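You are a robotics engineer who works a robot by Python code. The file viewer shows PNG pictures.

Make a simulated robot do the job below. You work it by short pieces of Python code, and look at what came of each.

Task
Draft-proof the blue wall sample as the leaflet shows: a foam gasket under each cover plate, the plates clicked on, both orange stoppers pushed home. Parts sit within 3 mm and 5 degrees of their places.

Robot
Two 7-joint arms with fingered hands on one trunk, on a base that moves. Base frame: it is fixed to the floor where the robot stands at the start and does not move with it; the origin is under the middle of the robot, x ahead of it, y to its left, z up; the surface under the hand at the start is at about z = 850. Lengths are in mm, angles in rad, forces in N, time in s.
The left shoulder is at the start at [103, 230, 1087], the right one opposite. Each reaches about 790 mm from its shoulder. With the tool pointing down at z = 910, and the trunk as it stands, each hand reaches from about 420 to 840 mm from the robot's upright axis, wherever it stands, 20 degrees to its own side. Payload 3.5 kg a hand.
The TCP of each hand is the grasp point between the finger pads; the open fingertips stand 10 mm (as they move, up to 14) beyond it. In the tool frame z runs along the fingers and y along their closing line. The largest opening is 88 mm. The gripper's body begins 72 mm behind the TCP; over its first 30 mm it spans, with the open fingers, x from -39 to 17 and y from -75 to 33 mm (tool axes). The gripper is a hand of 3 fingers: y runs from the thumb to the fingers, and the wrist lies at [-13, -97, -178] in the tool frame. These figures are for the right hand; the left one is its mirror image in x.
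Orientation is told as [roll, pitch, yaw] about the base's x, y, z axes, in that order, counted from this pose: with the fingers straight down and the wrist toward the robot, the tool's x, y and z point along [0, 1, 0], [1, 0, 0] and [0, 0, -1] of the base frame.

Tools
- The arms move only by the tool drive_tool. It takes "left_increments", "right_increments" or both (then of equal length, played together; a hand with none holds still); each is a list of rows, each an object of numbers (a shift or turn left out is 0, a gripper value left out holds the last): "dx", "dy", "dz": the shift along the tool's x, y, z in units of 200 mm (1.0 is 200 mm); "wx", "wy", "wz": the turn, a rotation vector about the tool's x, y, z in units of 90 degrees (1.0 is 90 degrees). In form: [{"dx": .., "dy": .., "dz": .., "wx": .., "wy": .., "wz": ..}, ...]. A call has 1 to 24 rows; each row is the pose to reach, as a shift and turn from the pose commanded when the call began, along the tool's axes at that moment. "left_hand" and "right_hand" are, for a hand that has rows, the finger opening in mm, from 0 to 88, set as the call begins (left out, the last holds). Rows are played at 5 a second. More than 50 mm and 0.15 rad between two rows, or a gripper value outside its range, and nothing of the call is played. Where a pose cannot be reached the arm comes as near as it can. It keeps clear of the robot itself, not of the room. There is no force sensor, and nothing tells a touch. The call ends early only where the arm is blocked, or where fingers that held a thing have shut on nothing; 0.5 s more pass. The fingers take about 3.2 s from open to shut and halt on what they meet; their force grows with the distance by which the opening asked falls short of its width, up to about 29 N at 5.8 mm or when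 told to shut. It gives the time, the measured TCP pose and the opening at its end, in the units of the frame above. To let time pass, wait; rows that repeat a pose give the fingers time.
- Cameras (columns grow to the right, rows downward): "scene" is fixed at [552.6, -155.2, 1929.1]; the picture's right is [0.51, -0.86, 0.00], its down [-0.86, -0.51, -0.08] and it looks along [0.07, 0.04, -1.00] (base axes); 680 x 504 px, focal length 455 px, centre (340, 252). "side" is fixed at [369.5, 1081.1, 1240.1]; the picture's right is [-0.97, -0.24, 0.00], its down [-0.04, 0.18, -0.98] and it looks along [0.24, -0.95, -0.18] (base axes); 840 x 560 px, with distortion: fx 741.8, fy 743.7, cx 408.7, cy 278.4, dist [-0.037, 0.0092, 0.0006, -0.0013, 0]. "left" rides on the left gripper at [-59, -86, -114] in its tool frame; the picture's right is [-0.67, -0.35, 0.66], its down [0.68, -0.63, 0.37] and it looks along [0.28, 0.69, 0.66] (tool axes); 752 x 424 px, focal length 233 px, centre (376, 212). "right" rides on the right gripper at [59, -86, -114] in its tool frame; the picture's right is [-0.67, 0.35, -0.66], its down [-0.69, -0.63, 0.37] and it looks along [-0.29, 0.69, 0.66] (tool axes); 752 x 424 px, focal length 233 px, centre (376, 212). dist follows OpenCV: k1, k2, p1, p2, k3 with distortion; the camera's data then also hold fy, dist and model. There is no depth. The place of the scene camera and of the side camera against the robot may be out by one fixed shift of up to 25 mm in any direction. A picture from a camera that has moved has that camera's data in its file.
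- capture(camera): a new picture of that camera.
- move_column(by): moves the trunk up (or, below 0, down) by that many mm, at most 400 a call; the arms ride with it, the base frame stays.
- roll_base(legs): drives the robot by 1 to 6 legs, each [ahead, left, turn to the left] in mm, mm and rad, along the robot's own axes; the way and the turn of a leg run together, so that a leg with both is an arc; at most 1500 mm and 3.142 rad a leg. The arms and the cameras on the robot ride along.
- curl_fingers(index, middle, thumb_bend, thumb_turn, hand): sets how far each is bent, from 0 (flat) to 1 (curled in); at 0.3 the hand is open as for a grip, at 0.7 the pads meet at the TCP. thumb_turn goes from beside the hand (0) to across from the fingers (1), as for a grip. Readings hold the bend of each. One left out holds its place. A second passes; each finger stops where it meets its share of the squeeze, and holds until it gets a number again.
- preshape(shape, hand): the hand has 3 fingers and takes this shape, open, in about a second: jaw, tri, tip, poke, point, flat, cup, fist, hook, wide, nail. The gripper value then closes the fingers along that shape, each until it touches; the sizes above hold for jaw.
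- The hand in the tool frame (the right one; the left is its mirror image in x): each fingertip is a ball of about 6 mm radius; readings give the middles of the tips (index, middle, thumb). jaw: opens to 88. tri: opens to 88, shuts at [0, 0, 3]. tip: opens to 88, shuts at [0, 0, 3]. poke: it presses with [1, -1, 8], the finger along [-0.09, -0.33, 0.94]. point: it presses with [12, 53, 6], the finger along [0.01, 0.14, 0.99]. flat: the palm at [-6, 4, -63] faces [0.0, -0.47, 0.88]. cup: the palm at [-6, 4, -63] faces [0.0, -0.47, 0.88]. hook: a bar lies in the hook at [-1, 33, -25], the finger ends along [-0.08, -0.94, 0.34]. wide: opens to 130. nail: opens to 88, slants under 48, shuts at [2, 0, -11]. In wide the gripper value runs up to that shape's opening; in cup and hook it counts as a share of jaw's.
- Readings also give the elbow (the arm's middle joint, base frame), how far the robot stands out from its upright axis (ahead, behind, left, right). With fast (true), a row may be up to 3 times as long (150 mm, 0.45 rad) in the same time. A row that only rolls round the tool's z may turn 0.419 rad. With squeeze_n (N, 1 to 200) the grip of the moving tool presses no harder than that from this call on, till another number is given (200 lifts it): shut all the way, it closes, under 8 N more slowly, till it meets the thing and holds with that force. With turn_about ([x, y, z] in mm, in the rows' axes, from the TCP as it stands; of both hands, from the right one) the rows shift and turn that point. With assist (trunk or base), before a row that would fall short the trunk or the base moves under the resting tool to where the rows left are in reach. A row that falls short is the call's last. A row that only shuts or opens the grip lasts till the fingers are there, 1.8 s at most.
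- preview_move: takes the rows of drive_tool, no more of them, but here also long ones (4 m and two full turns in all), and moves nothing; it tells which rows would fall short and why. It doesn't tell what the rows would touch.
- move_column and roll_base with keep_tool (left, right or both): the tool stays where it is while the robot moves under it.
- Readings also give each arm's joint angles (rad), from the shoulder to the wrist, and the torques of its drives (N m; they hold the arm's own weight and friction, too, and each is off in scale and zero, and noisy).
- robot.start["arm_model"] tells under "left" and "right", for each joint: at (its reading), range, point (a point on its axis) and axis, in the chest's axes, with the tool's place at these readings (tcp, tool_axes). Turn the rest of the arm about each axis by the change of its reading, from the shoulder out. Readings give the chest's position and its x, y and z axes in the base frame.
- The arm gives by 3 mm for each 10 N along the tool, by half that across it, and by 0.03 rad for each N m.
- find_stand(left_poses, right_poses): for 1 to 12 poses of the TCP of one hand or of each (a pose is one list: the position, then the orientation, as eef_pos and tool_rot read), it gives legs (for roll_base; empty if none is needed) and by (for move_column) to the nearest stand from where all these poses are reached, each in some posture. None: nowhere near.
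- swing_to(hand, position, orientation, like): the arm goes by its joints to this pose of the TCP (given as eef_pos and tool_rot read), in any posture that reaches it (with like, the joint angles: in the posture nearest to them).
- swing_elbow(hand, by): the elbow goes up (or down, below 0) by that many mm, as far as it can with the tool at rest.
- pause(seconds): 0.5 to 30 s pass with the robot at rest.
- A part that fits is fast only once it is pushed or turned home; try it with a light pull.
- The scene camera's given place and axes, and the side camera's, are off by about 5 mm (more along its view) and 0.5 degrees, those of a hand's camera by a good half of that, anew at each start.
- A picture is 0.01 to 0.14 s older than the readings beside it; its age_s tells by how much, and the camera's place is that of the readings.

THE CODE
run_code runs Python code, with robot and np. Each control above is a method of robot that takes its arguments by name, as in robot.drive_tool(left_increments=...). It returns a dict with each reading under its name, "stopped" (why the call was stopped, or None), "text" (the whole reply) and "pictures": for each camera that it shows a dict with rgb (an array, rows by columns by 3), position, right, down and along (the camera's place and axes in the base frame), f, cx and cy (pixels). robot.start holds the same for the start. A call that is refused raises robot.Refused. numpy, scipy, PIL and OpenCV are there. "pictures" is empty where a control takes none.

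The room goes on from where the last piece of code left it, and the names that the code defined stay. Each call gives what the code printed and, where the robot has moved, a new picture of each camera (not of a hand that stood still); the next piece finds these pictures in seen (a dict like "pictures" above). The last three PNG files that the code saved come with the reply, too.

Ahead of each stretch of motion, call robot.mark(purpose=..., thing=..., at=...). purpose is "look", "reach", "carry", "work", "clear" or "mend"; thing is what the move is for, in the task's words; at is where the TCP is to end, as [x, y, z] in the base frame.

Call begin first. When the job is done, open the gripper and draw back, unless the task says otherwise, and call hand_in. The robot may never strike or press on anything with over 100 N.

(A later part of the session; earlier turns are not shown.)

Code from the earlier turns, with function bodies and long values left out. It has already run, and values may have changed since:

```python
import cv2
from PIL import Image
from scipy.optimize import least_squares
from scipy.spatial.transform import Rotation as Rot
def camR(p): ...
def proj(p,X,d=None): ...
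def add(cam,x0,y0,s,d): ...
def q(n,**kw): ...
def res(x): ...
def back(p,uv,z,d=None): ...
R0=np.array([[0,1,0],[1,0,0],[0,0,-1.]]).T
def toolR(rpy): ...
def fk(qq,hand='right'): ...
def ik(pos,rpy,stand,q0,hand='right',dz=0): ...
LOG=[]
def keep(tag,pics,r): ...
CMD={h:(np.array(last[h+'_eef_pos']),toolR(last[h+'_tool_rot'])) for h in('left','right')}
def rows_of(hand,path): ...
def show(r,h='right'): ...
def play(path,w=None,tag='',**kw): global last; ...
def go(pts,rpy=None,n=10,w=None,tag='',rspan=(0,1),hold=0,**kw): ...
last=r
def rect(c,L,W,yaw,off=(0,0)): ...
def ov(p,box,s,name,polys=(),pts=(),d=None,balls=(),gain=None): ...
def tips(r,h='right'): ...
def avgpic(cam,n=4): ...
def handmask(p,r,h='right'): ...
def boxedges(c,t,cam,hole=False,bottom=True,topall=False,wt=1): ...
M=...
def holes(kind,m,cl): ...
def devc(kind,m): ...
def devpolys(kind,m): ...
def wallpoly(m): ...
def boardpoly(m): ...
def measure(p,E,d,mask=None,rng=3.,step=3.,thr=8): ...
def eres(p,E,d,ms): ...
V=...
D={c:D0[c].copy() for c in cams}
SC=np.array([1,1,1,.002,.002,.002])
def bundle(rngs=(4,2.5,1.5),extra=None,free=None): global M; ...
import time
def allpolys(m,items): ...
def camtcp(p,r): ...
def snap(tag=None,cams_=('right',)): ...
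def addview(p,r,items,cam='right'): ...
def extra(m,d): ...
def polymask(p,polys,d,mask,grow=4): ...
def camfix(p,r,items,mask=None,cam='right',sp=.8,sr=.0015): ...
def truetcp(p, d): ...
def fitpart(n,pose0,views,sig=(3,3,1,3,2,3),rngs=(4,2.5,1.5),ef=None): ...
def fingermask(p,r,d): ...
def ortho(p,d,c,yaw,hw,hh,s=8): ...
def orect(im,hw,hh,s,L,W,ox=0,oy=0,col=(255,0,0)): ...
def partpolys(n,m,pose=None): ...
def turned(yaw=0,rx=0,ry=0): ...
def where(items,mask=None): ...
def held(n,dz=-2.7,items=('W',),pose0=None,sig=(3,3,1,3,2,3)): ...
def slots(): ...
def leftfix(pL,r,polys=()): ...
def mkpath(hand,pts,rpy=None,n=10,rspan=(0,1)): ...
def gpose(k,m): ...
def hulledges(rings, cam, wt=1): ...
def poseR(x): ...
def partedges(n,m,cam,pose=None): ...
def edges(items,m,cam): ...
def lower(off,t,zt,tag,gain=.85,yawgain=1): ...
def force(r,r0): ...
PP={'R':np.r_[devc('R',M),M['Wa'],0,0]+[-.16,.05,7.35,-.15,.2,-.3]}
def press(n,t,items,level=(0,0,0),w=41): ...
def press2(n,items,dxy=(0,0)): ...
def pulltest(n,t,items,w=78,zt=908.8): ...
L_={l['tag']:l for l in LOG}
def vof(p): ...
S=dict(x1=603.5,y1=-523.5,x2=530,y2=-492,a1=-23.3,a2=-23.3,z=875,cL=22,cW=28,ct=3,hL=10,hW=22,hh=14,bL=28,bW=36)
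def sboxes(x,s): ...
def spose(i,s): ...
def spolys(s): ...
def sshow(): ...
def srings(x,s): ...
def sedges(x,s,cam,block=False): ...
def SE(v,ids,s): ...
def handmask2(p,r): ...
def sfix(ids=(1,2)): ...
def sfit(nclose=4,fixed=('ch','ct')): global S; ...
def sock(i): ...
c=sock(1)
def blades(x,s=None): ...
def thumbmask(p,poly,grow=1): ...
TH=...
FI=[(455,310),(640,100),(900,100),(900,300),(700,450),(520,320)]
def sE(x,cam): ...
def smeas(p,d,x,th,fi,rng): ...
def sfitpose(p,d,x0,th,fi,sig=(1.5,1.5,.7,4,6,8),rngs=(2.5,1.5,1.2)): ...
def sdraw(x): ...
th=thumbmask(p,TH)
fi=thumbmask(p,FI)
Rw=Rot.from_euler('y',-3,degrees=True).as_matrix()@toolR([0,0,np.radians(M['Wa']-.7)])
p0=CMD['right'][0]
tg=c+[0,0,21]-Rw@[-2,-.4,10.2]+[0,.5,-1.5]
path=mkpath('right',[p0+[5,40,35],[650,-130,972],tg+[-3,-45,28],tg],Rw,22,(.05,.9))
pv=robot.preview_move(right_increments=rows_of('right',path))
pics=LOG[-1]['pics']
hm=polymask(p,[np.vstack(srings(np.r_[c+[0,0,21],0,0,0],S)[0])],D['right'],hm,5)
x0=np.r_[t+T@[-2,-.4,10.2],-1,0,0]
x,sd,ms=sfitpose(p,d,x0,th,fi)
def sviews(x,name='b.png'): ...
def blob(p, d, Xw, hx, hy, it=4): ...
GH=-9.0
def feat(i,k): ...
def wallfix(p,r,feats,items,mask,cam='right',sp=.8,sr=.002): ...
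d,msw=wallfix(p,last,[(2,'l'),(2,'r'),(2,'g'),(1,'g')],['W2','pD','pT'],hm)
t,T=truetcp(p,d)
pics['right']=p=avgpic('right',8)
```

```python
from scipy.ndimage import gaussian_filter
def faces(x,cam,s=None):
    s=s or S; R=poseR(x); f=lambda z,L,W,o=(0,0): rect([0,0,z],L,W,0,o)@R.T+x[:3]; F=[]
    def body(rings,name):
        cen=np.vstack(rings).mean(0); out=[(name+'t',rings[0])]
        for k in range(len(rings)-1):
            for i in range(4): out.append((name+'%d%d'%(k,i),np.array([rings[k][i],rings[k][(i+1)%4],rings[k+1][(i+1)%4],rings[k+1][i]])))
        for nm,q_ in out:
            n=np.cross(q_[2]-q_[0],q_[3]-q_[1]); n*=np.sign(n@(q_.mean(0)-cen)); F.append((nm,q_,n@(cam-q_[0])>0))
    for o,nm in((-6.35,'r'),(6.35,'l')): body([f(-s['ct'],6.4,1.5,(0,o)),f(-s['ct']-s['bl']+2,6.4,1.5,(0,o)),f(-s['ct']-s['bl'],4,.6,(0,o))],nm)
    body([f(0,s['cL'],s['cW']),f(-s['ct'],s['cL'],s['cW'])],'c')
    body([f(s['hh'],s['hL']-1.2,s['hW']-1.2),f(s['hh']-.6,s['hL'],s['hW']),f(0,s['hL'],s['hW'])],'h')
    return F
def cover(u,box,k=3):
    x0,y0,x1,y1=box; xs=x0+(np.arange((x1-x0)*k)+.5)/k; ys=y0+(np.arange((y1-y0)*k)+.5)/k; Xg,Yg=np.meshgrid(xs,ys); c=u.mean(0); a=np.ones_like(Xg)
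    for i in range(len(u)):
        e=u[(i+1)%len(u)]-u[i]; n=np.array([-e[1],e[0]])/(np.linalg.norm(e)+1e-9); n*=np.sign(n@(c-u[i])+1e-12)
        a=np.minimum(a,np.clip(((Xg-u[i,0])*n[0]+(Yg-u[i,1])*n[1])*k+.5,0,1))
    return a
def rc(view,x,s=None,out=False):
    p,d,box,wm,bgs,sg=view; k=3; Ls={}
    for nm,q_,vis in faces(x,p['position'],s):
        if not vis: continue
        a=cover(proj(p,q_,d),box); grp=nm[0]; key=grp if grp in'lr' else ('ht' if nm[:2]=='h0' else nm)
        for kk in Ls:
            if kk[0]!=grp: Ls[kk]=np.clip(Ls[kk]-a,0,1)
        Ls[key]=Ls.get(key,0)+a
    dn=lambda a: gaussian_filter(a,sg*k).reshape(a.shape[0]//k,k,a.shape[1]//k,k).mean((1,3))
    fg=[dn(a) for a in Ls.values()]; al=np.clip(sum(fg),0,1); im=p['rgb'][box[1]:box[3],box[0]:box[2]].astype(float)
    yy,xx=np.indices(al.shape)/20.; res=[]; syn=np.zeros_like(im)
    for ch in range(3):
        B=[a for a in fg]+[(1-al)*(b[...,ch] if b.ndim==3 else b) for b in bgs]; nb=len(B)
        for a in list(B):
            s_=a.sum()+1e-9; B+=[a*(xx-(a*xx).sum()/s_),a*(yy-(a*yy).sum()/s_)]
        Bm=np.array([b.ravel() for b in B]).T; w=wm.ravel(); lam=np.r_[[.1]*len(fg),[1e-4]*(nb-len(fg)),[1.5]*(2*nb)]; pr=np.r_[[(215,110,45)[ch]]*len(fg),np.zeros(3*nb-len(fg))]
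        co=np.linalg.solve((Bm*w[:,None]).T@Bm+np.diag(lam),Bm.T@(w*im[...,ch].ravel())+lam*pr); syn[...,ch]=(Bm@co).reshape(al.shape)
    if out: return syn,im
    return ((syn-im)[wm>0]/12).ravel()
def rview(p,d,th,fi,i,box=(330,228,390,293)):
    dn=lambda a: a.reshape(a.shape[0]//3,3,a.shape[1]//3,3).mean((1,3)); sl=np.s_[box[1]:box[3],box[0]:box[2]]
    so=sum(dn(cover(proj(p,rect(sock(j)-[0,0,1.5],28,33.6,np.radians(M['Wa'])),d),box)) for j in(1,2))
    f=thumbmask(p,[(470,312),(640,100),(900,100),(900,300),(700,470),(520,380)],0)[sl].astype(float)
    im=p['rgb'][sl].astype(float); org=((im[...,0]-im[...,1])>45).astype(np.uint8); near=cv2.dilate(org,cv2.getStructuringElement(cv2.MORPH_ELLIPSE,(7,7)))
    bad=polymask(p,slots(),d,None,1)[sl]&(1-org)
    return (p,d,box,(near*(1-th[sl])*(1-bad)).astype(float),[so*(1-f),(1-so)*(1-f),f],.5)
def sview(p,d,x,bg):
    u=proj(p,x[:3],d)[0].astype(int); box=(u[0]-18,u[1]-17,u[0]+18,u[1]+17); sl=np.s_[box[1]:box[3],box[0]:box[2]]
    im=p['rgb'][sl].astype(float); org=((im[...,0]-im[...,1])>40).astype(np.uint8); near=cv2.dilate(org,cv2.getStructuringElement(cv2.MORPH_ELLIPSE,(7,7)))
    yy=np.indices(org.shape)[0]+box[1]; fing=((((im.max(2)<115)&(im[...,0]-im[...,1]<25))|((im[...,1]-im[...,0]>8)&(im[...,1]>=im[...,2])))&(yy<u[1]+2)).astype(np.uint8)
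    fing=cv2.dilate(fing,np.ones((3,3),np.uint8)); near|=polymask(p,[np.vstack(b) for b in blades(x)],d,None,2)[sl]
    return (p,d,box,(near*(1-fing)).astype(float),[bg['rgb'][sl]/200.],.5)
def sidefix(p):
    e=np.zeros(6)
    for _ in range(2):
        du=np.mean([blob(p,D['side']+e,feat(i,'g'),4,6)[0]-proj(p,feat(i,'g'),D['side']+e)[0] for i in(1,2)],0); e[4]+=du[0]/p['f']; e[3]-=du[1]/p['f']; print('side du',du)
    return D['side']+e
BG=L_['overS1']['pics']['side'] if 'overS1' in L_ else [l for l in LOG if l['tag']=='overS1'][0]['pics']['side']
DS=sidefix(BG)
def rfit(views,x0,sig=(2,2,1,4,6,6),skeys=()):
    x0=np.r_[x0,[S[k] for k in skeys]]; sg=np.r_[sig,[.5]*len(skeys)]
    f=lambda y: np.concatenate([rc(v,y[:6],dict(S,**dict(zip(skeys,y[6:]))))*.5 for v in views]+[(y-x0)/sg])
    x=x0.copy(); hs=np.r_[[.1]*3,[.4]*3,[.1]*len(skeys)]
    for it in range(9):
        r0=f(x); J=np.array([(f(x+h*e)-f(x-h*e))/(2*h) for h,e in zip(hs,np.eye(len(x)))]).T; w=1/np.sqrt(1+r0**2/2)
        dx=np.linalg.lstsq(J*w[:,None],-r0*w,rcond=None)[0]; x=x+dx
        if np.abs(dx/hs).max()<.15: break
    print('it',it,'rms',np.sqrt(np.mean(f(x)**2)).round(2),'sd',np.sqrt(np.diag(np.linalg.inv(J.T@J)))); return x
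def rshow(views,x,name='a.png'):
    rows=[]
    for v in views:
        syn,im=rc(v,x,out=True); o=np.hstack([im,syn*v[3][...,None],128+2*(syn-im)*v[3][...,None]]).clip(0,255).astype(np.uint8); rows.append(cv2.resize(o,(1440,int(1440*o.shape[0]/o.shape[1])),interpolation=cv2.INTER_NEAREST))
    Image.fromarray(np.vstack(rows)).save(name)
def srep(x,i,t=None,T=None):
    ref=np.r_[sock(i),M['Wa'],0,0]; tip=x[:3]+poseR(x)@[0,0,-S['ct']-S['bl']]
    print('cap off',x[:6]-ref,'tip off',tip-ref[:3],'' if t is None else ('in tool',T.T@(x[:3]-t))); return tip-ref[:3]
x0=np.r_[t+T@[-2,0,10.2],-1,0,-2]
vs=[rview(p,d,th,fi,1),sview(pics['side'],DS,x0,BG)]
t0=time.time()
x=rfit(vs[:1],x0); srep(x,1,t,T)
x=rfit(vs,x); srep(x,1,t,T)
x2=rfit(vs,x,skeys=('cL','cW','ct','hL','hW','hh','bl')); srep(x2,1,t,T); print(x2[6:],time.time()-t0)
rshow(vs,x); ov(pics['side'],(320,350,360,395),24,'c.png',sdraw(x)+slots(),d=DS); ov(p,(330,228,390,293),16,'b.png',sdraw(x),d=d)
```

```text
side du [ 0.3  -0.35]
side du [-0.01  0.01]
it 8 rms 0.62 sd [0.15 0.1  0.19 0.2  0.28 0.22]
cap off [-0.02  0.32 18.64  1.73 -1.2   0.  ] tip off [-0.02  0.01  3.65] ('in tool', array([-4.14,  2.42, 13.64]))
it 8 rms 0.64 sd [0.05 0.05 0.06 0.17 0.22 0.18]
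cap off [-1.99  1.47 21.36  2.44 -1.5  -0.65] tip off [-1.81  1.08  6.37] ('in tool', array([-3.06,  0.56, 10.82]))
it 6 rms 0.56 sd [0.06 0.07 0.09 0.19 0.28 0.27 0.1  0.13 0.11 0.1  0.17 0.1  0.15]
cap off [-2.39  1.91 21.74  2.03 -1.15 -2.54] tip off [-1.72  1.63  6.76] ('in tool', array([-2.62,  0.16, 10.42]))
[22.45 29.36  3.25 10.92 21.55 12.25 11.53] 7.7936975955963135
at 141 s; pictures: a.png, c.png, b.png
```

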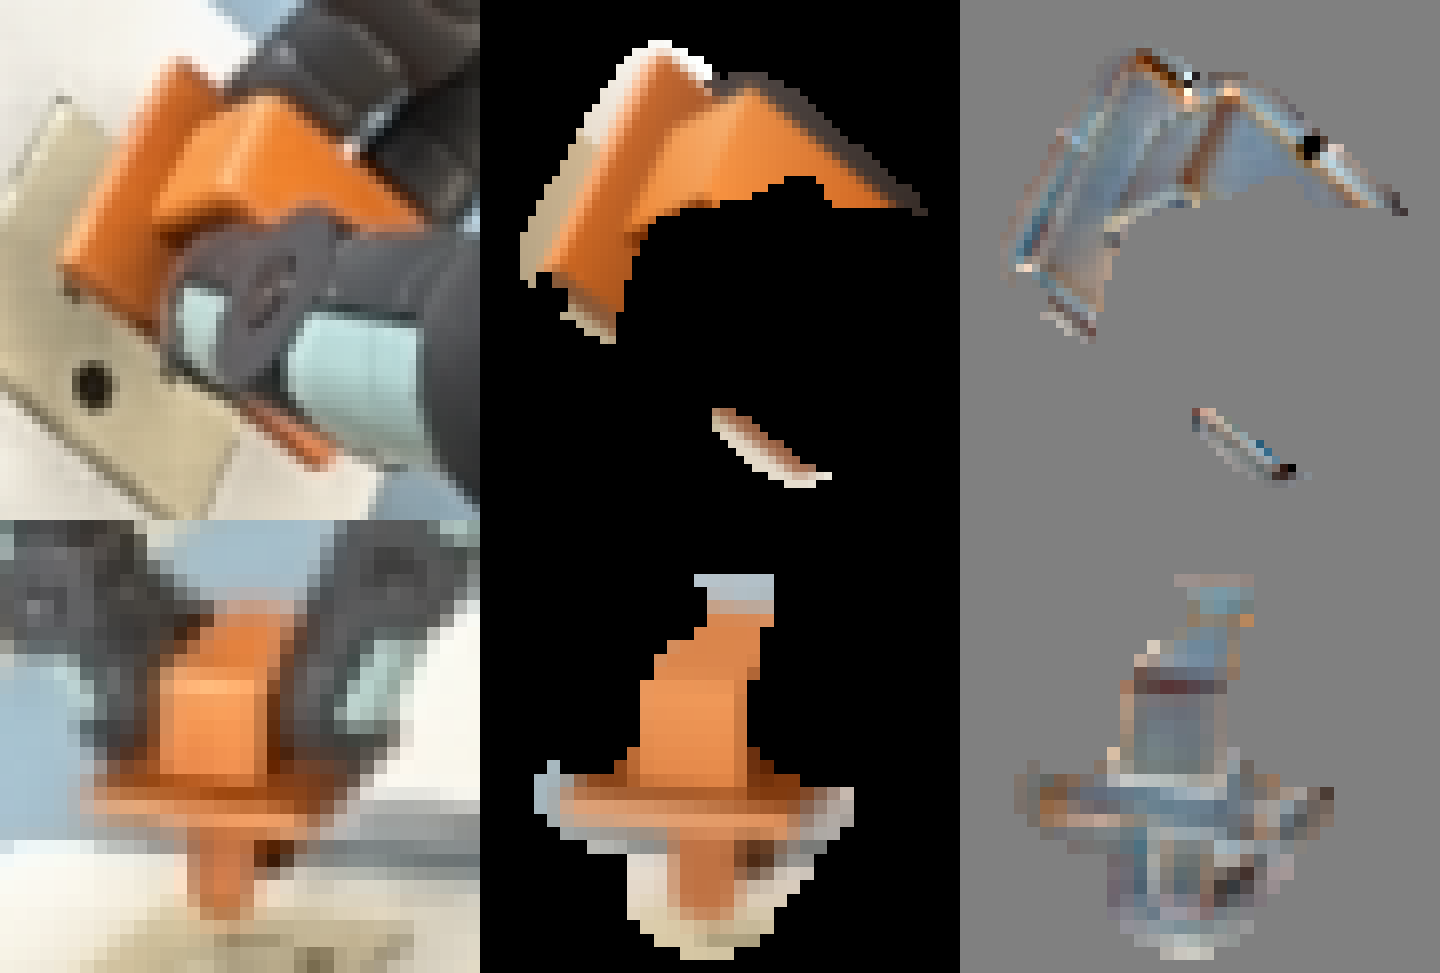

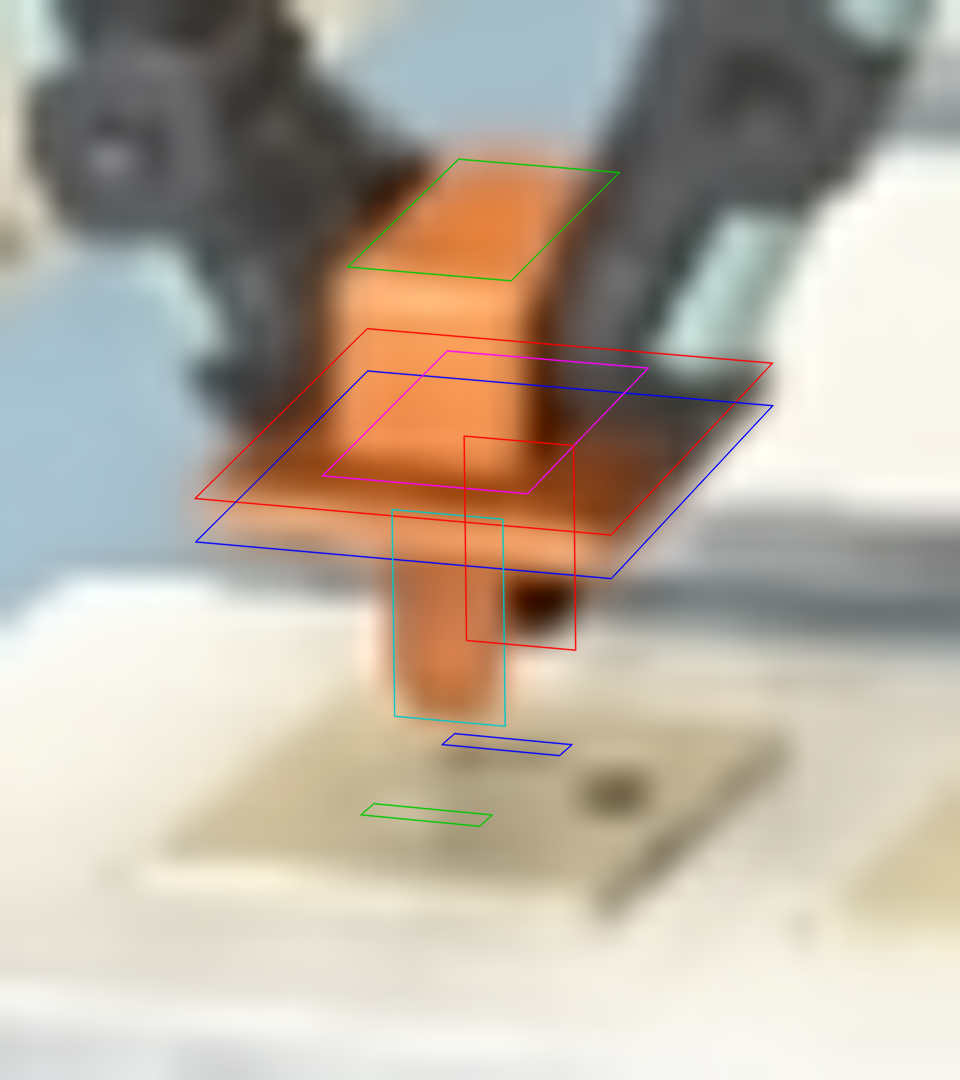

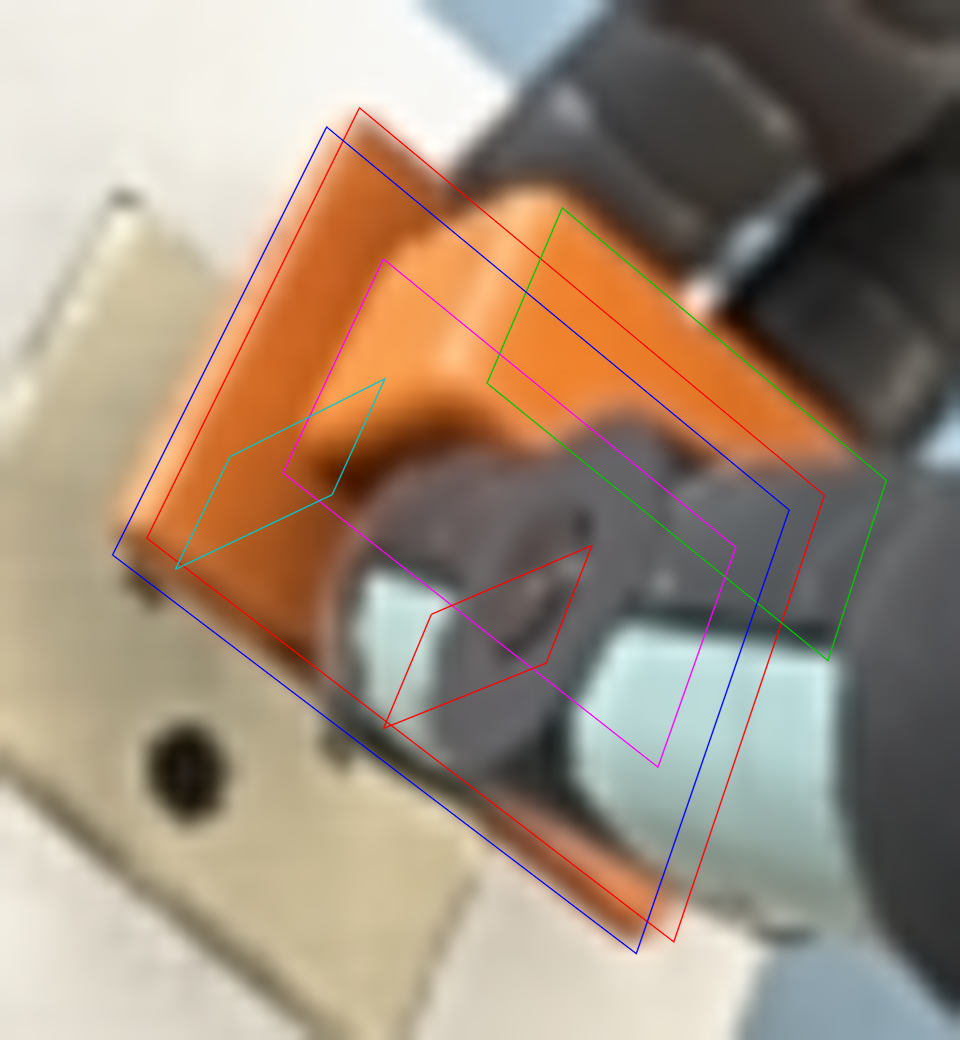

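```python
SB=dict(S)
S.update(cL=22.7,cW=29.3,ct=3.1,hL=11.1,hW=21.6,hh=12.1,bl=11.7)
def salign(x,i,t,h,gain=1.,rg=1.):
    tip=x[:3]+poseR(x)@[0,0,-S['ct']-S['bl']]; dR=Rot.from_rotvec(rg*Rot.from_matrix(poseR([0,0,0,M['Wa'],0,0])@poseR(x).T).as_rotvec()).as_matrix()
    goal=sock(i)+[0,0,h]; dt=goal+dR@(t-tip)-t; dt[:2]*=gain; return dt,dR@CMD['right'][1]
def slook(i,x0,feats,items=('W2','pD','pT')):
    pics={c_:avgpic(c_,5) for c_ in('right','side','left')}; LOG[-1]['pics'].update(pics); p=pics['right']
    hm=polymask(p,[np.vstack(srings(x0,S)[0])],D['right'],handmask2(p,last),5)
    d,_=wallfix(p,last,feats,list(items),hm); t,T=truetcp(p,d); print('tcp',t,Rot.from_matrix(T@R0.T).as_euler('xyz',degrees=True))
    e_=Rot.from_matrix(T@IH[1]).as_euler('xyz',degrees=True); xp=np.r_[t+T@IH[0],e_[2],e_[0],e_[1]]; print('rigid:',end=' '); srep(xp,i)
    vs=[rview(p,d,th,fi,i),sview(pics['side'],DS,xp,BG)]; x=rfit(vs,xp); srep(x,i,t,T)
    u=proj(pics['side'],x[:3],DS)[0].astype(int)
    Image.fromarray(np.hstack([ov(p,(320,225,390,295),12,None,sdraw(x)[:4]+slots(),d=d),ov(pics['side'],(u[0]-20,u[1]-18,u[0]+20,u[1]+24),20,None,sdraw(x)+slots(),d=DS)])).save('a.png')
    return x,xp,t,T
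x=rfit(vs,x2[:6]); srep(x,1,t,T); IH=(T.T@(x[:3]-t),T.T@poseR(x))
dt,Rc=salign(x,1,t,1.8,.9); print(dt); p0=CMD['right'][0]
r=play([(p0+dt*[1,1,.5],Rc),(p0+dt,Rc)],tag='nearS1'); rf=r
F1=[(2,'l'),(2,'r'),(2,'g'),(1,'g')]
x,xp,t,T=slook(1,np.r_[sock(1)+[0,0,17],-1,0,0],F1)
```

```text
it 1 rms 0.56 sd [0.05 0.05 0.06 0.16 0.21 0.17]
cap off [-2.35  1.89 21.68  2.06 -1.16 -2.31] tip off [-1.75  1.6   6.9 ] ('in tool', array([-2.64,  0.2 , 10.48]))
[ 2.58 -1.88 -5.01]
t 142.4 stop None pos [685.9, 180.9, 932.9] cmd [686.6  180.56 931.24] rot [0.016, -0.014, -0.066] w 9.1 tips [[3.9, 8.0, 2.5], [-8.9, 9.2, 2.4], [-1.5, -11.3, 2.2]]
   q [1.759, 0.396, -1.122, 1.522, 1.587, -2.122, 2.269] tau [18.68, 2.16, 8.22, 0.17, -0.65, -0.08, -0.04] elbow [551.6, -119.1, 1070.3] chest [172.3, 70.6, 1067.9]
fix [-0.59 -0.2  -2.1 ] [-0.06  0.07 -0.15] res [ 0.18 -0.02  0.11  0.07  0.11  0.03  0.08  0.16]
tcp [684.27 181.74 933.2 ] [ 1.12 -0.9  -3.88]
rigid: cap off [ 0.38 -0.67 16.14  0.03 -0.07 -0.25] tip off [ 0.44 -0.69  1.34] 
it 4 rms 0.61 sd [0.05 0.05 0.07 0.18 0.25 0.21]
cap off [ 0.09 -0.89 16.17  1.96  1.19 -0.73] tip off [ 0.27 -0.58  1.38] ('in tool', array([-2.87, -0.07, 10.43]))
at 142 s; pictures: scene, right, side, a.png
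```

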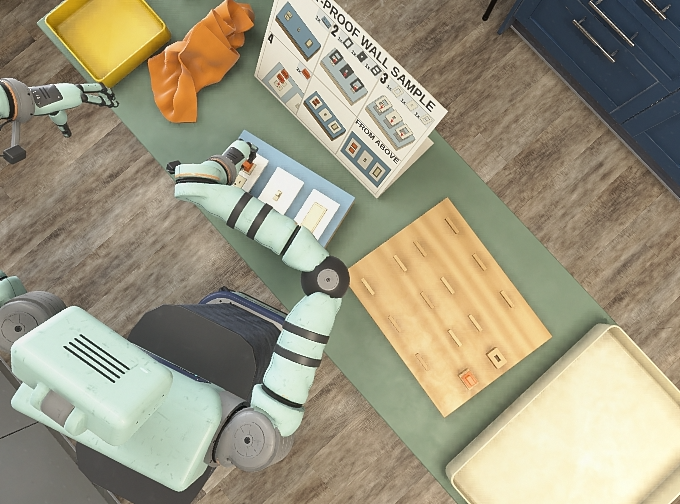

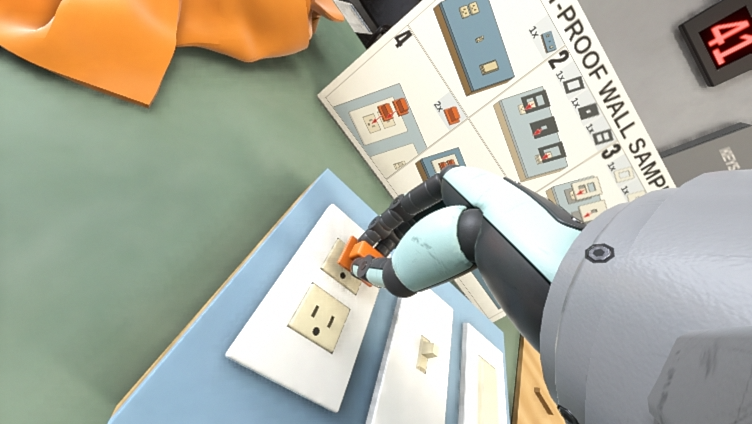

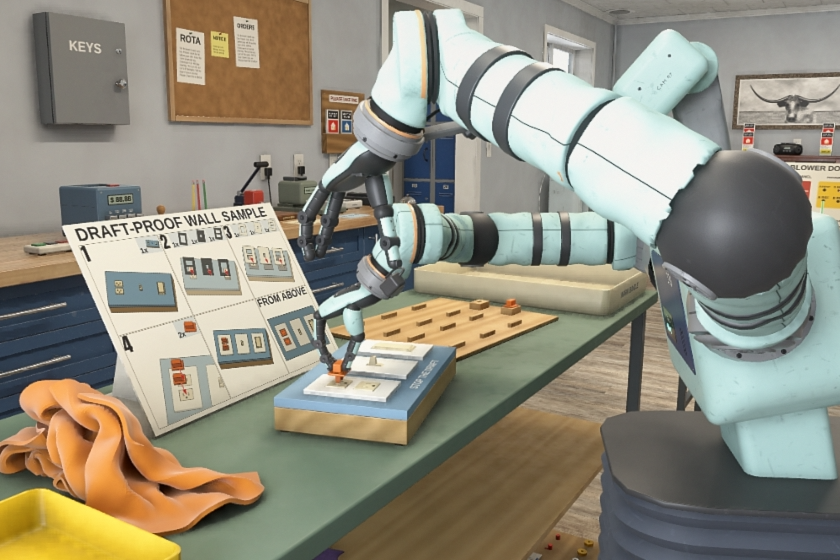

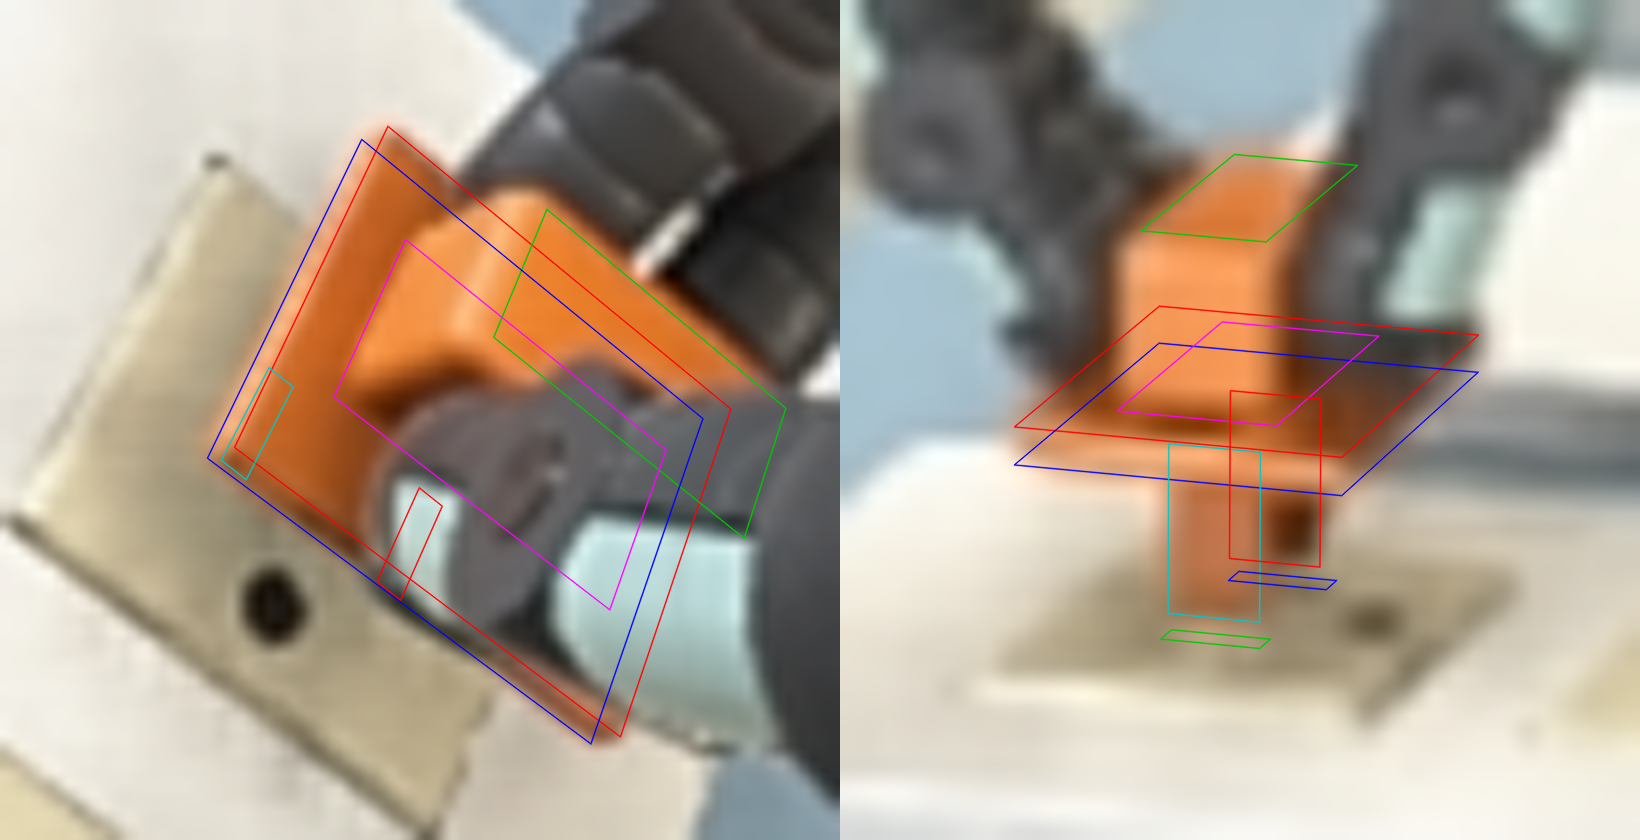

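```python
IH=(T.T@(x[:3]-t),T.T@poseR(x))
dt,Rc=salign(x,1,t,-3,.9,.75); print(dt); p0=CMD['right'][0]
robot.mark(purpose='work',thing='orange stopper',at=[float(c[0]),float(c[1])+2.8,920])
r=play([(p0+dt*[1,1,.1],Rc),(p0+dt*[1,1,.5],Rc),(p0+dt,Rc)],tag='enterS1'); print('F',force(r,rf))
x,xp,t,T=slook(1,np.r_[sock(1)+[0,0,12],-1,0,0],F1)
```

```text
[ 0.03  0.87 -4.42]
t 143.9 stop None pos [687.1, 181.2, 928.8] cmd [686.64 181.43 926.82] rot [-0.001, -0.005, -0.091] w 9.1 tips [[3.9, 8.0, 2.5], [-8.9, 9.2, 2.4], [-1.5, -11.3, 2.2]]
   q [1.768, 0.379, -1.136, 1.492, 1.607, -2.14, 2.292] tau [17.37, 3.05, 7.91, 0.05, -0.56, -0.2, -0.05] elbow [551.4, -106.7, 1072.6] chest [172.3, 70.7, 1067.9]
F [-0.19  1.18  1.43]
fix [-1.26  0.41  0.73] [-0.06  0.1  -0.17] res [ 0.13 -0.15  0.15 -0.01  0.14  0.03  0.    0.44]
tcp [684.93 181.93 928.28] [ 0.06 -0.34 -5.36]
rigid: cap off [ 0.55 -0.87 11.3   0.47  0.18 -0.09] tip off [ 0.58 -0.83 -3.5 ] 
it 3 rms 0.75 sd [0.06 0.05 0.07 0.19 0.25 0.21]
cap off [ 0.32 -0.57 11.5   0.86  1.54 -0.04] tip off [ 0.33 -0.17 -3.3 ] ('in tool', array([-2.59, -0.33, 10.24]))
at 144 s; pictures: scene, right, side, a.png
```

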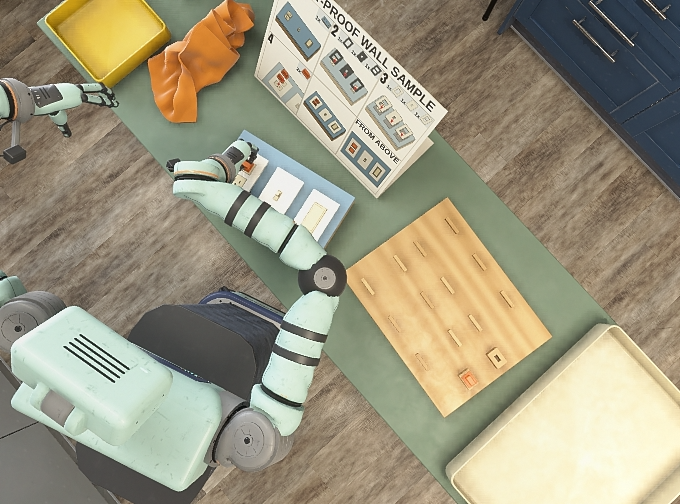

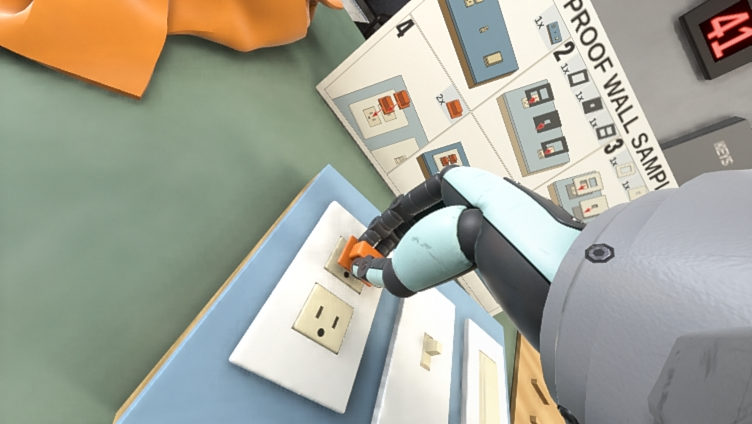

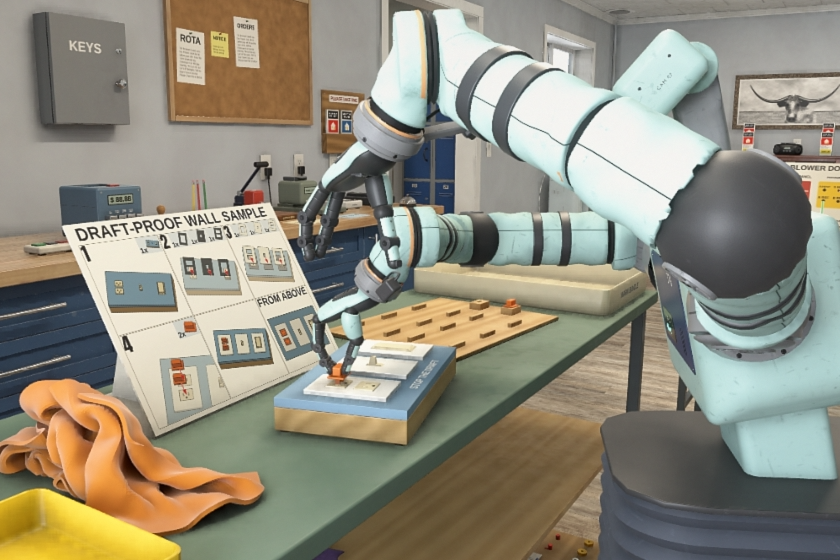

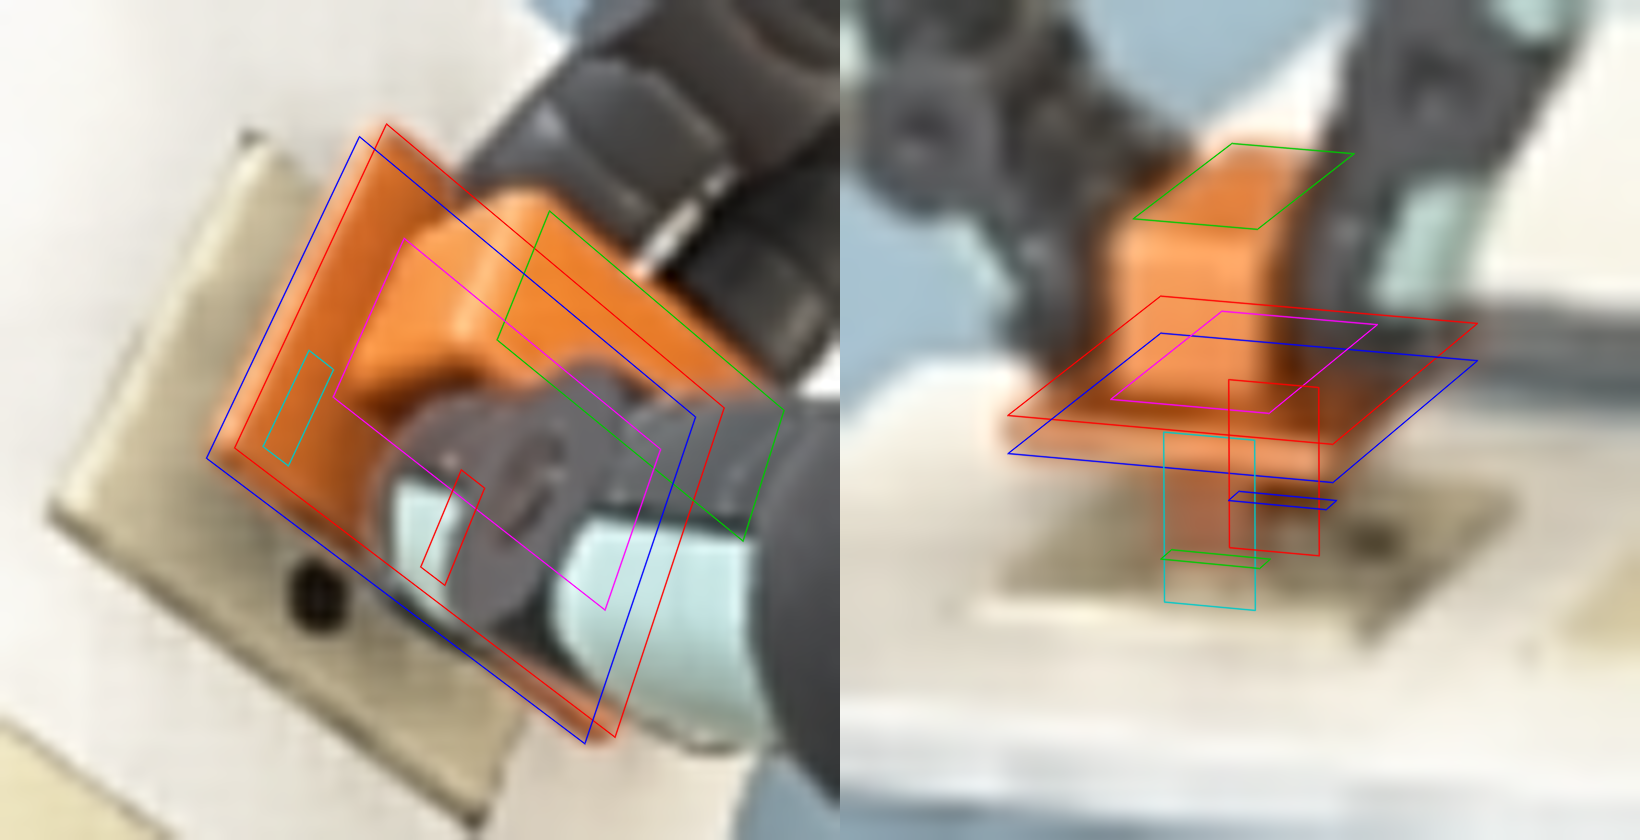

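```python
IH=(T.T@(x[:3]-t),T.T@poseR(x)); p0,Rc=CMD['right']
r=play([(p0+v_,Rc) for v_ in([-.2,.3,-2.5],[-.3,.4,-5],[-.4,.4,-7.5],[-.7,.4,-10],[-1,.4,-12.5],[-1.3,.4,-15])],tag='pushS1'); print('F',force(r,rf))
F1b=[(2,'l'),(2,'r'),(2,'g')]
x,xp,t,T=slook(1,np.r_[sock(1)+[0,0,4],-1,0,0],F1b)
```

```text
t 145.6 stop None pos [684.8, 180.0, 919.8] cmd [685.34 181.83 911.82] rot [0.001, -0.009, -0.093] w 9.5 tips [[4.7, 7.7, 1.9], [-9.5, 9.7, 2.2], [-0.4, -9.6, 2.0]]
   q [1.749, 0.374, -1.147, 1.494, 1.578, -2.124, 2.292] tau [7.86, 0.38, 1.1, 0.76, 2.42, 0.61, -0.24] elbow [554.2, -107.9, 1065.1] chest [171.9, 70.8, 1067.9]
F [ 6.22  5.01 20.25]
fix [-0.52  1.29 -1.29] [-0.05  0.12 -0.18] res [0.18 0.04 0.13 0.16 0.12 0.07]
tcp [683.94 182.05 919.43] [ 0.24 -0.43 -5.34]
rigid: cap off [-0.64 -0.42  2.64  0.89  1.71 -0.16] tip off [ -0.6    0.02 -12.16] 
it 6 rms 0.69 sd [0.08 0.06 0.09 0.25 0.31 0.26]
cap off [ 0.48  0.05  2.26  2.09  2.79 -0.31] tip off [  0.55   0.77 -12.52] ('in tool', array([-2.02,  0.75, 10.62]))
at 146 s; pictures: scene, right, side, a.png
```

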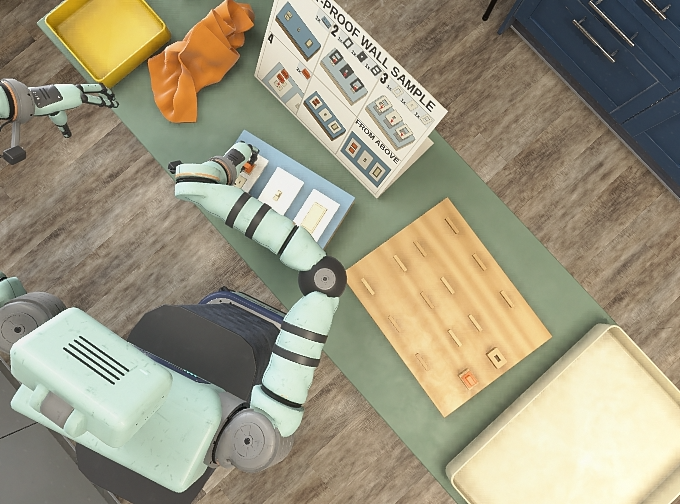

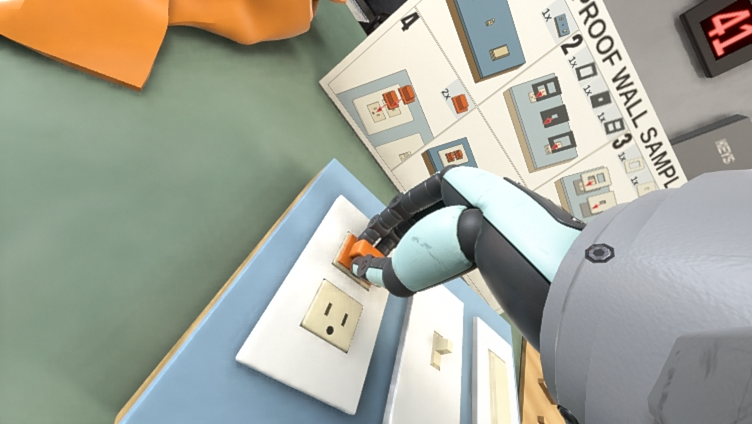

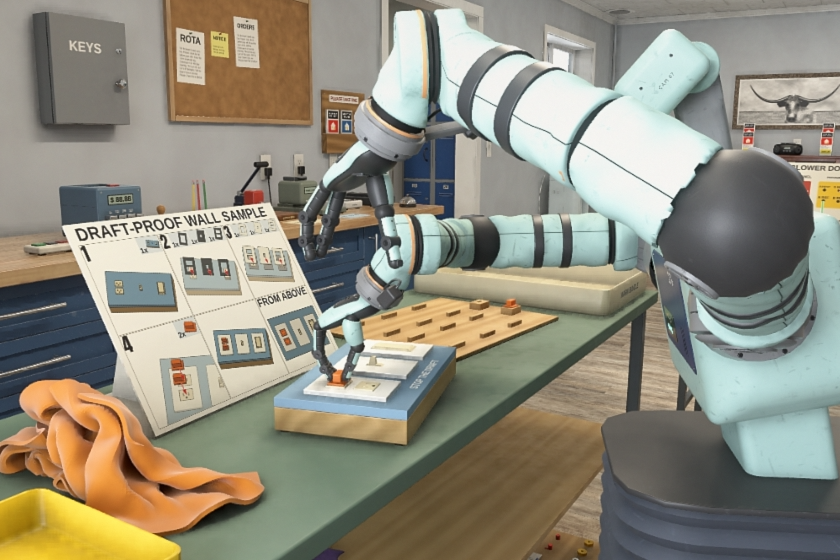

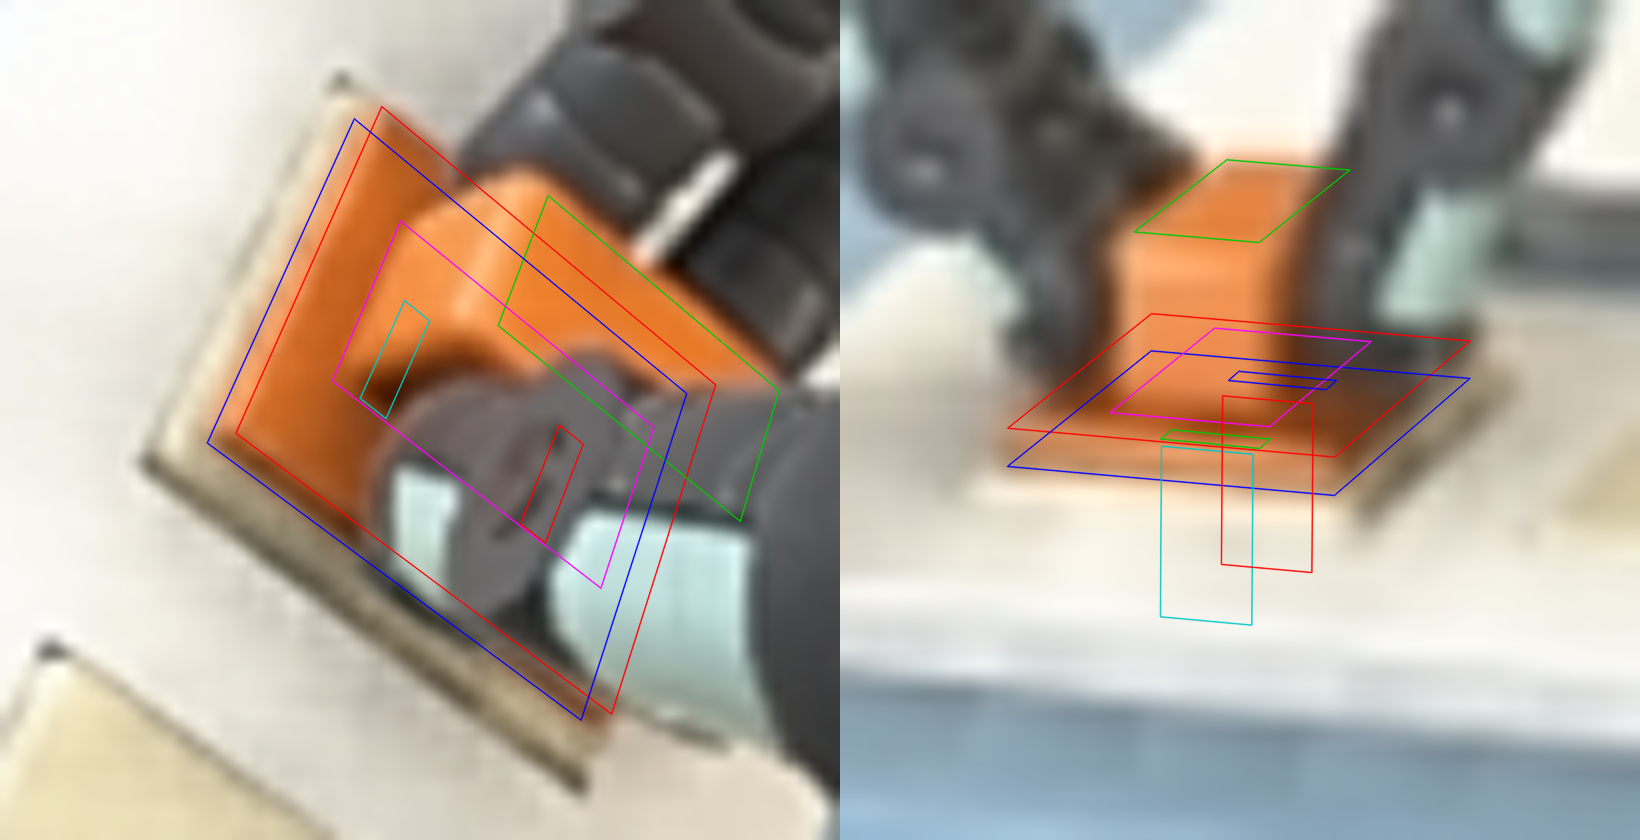

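```python
p1,Rc=CMD['right']
r=play([(p1+v_,Rc) for v_ in([.2,0,3],[.4,0,6],[.5,0,7.8])],tag='pullS1'); print('F',force(r,rf))
x,xp,t,T=slook(1,np.r_[sock(1)+[0,0,4],-1,0,0],F1b)
```

```text
t 146.3 stop None pos [685.0, 180.0, 920.0] cmd [685.84 181.83 919.62] rot [-0.001, -0.002, -0.093] w 9.5 tips [[4.7, 7.7, 1.9], [-9.5, 9.7, 2.2], [-0.4, -9.6, 2.0]]
   q [1.742, 0.372, -1.129, 1.496, 1.585, -2.149, 2.295] tau [18.11, 2.26, 7.41, 0.84, 0.02, -0.05, 0.01] elbow [550.6, -109.4, 1062.5] chest [173.8, 71.8, 1066.9]
F [3.15 1.78 0.84]
fix [-0.69  0.32 -2.34] [-0.07  0.06 -0.11] res [ 0.08  0.17  0.22 -0.    0.08  0.06]
tcp [684.15 182.02 919.55] [ 0.08 -0.18 -5.24]
rigid: cap off [-0.48 -0.48  2.76  0.99  1.58  0.11] tip off [ -0.51  -0.07 -12.03] 
it 4 rms 0.72 sd [0.07 0.06 0.09 0.22 0.3  0.24]
cap off [ 0.3   0.04  2.39  1.89  2.86 -0.52] tip off [  0.43   0.78 -12.39] ('in tool', array([-2.01,  0.4 , 10.61]))
at 146 s; pictures: scene, side, a.png
```

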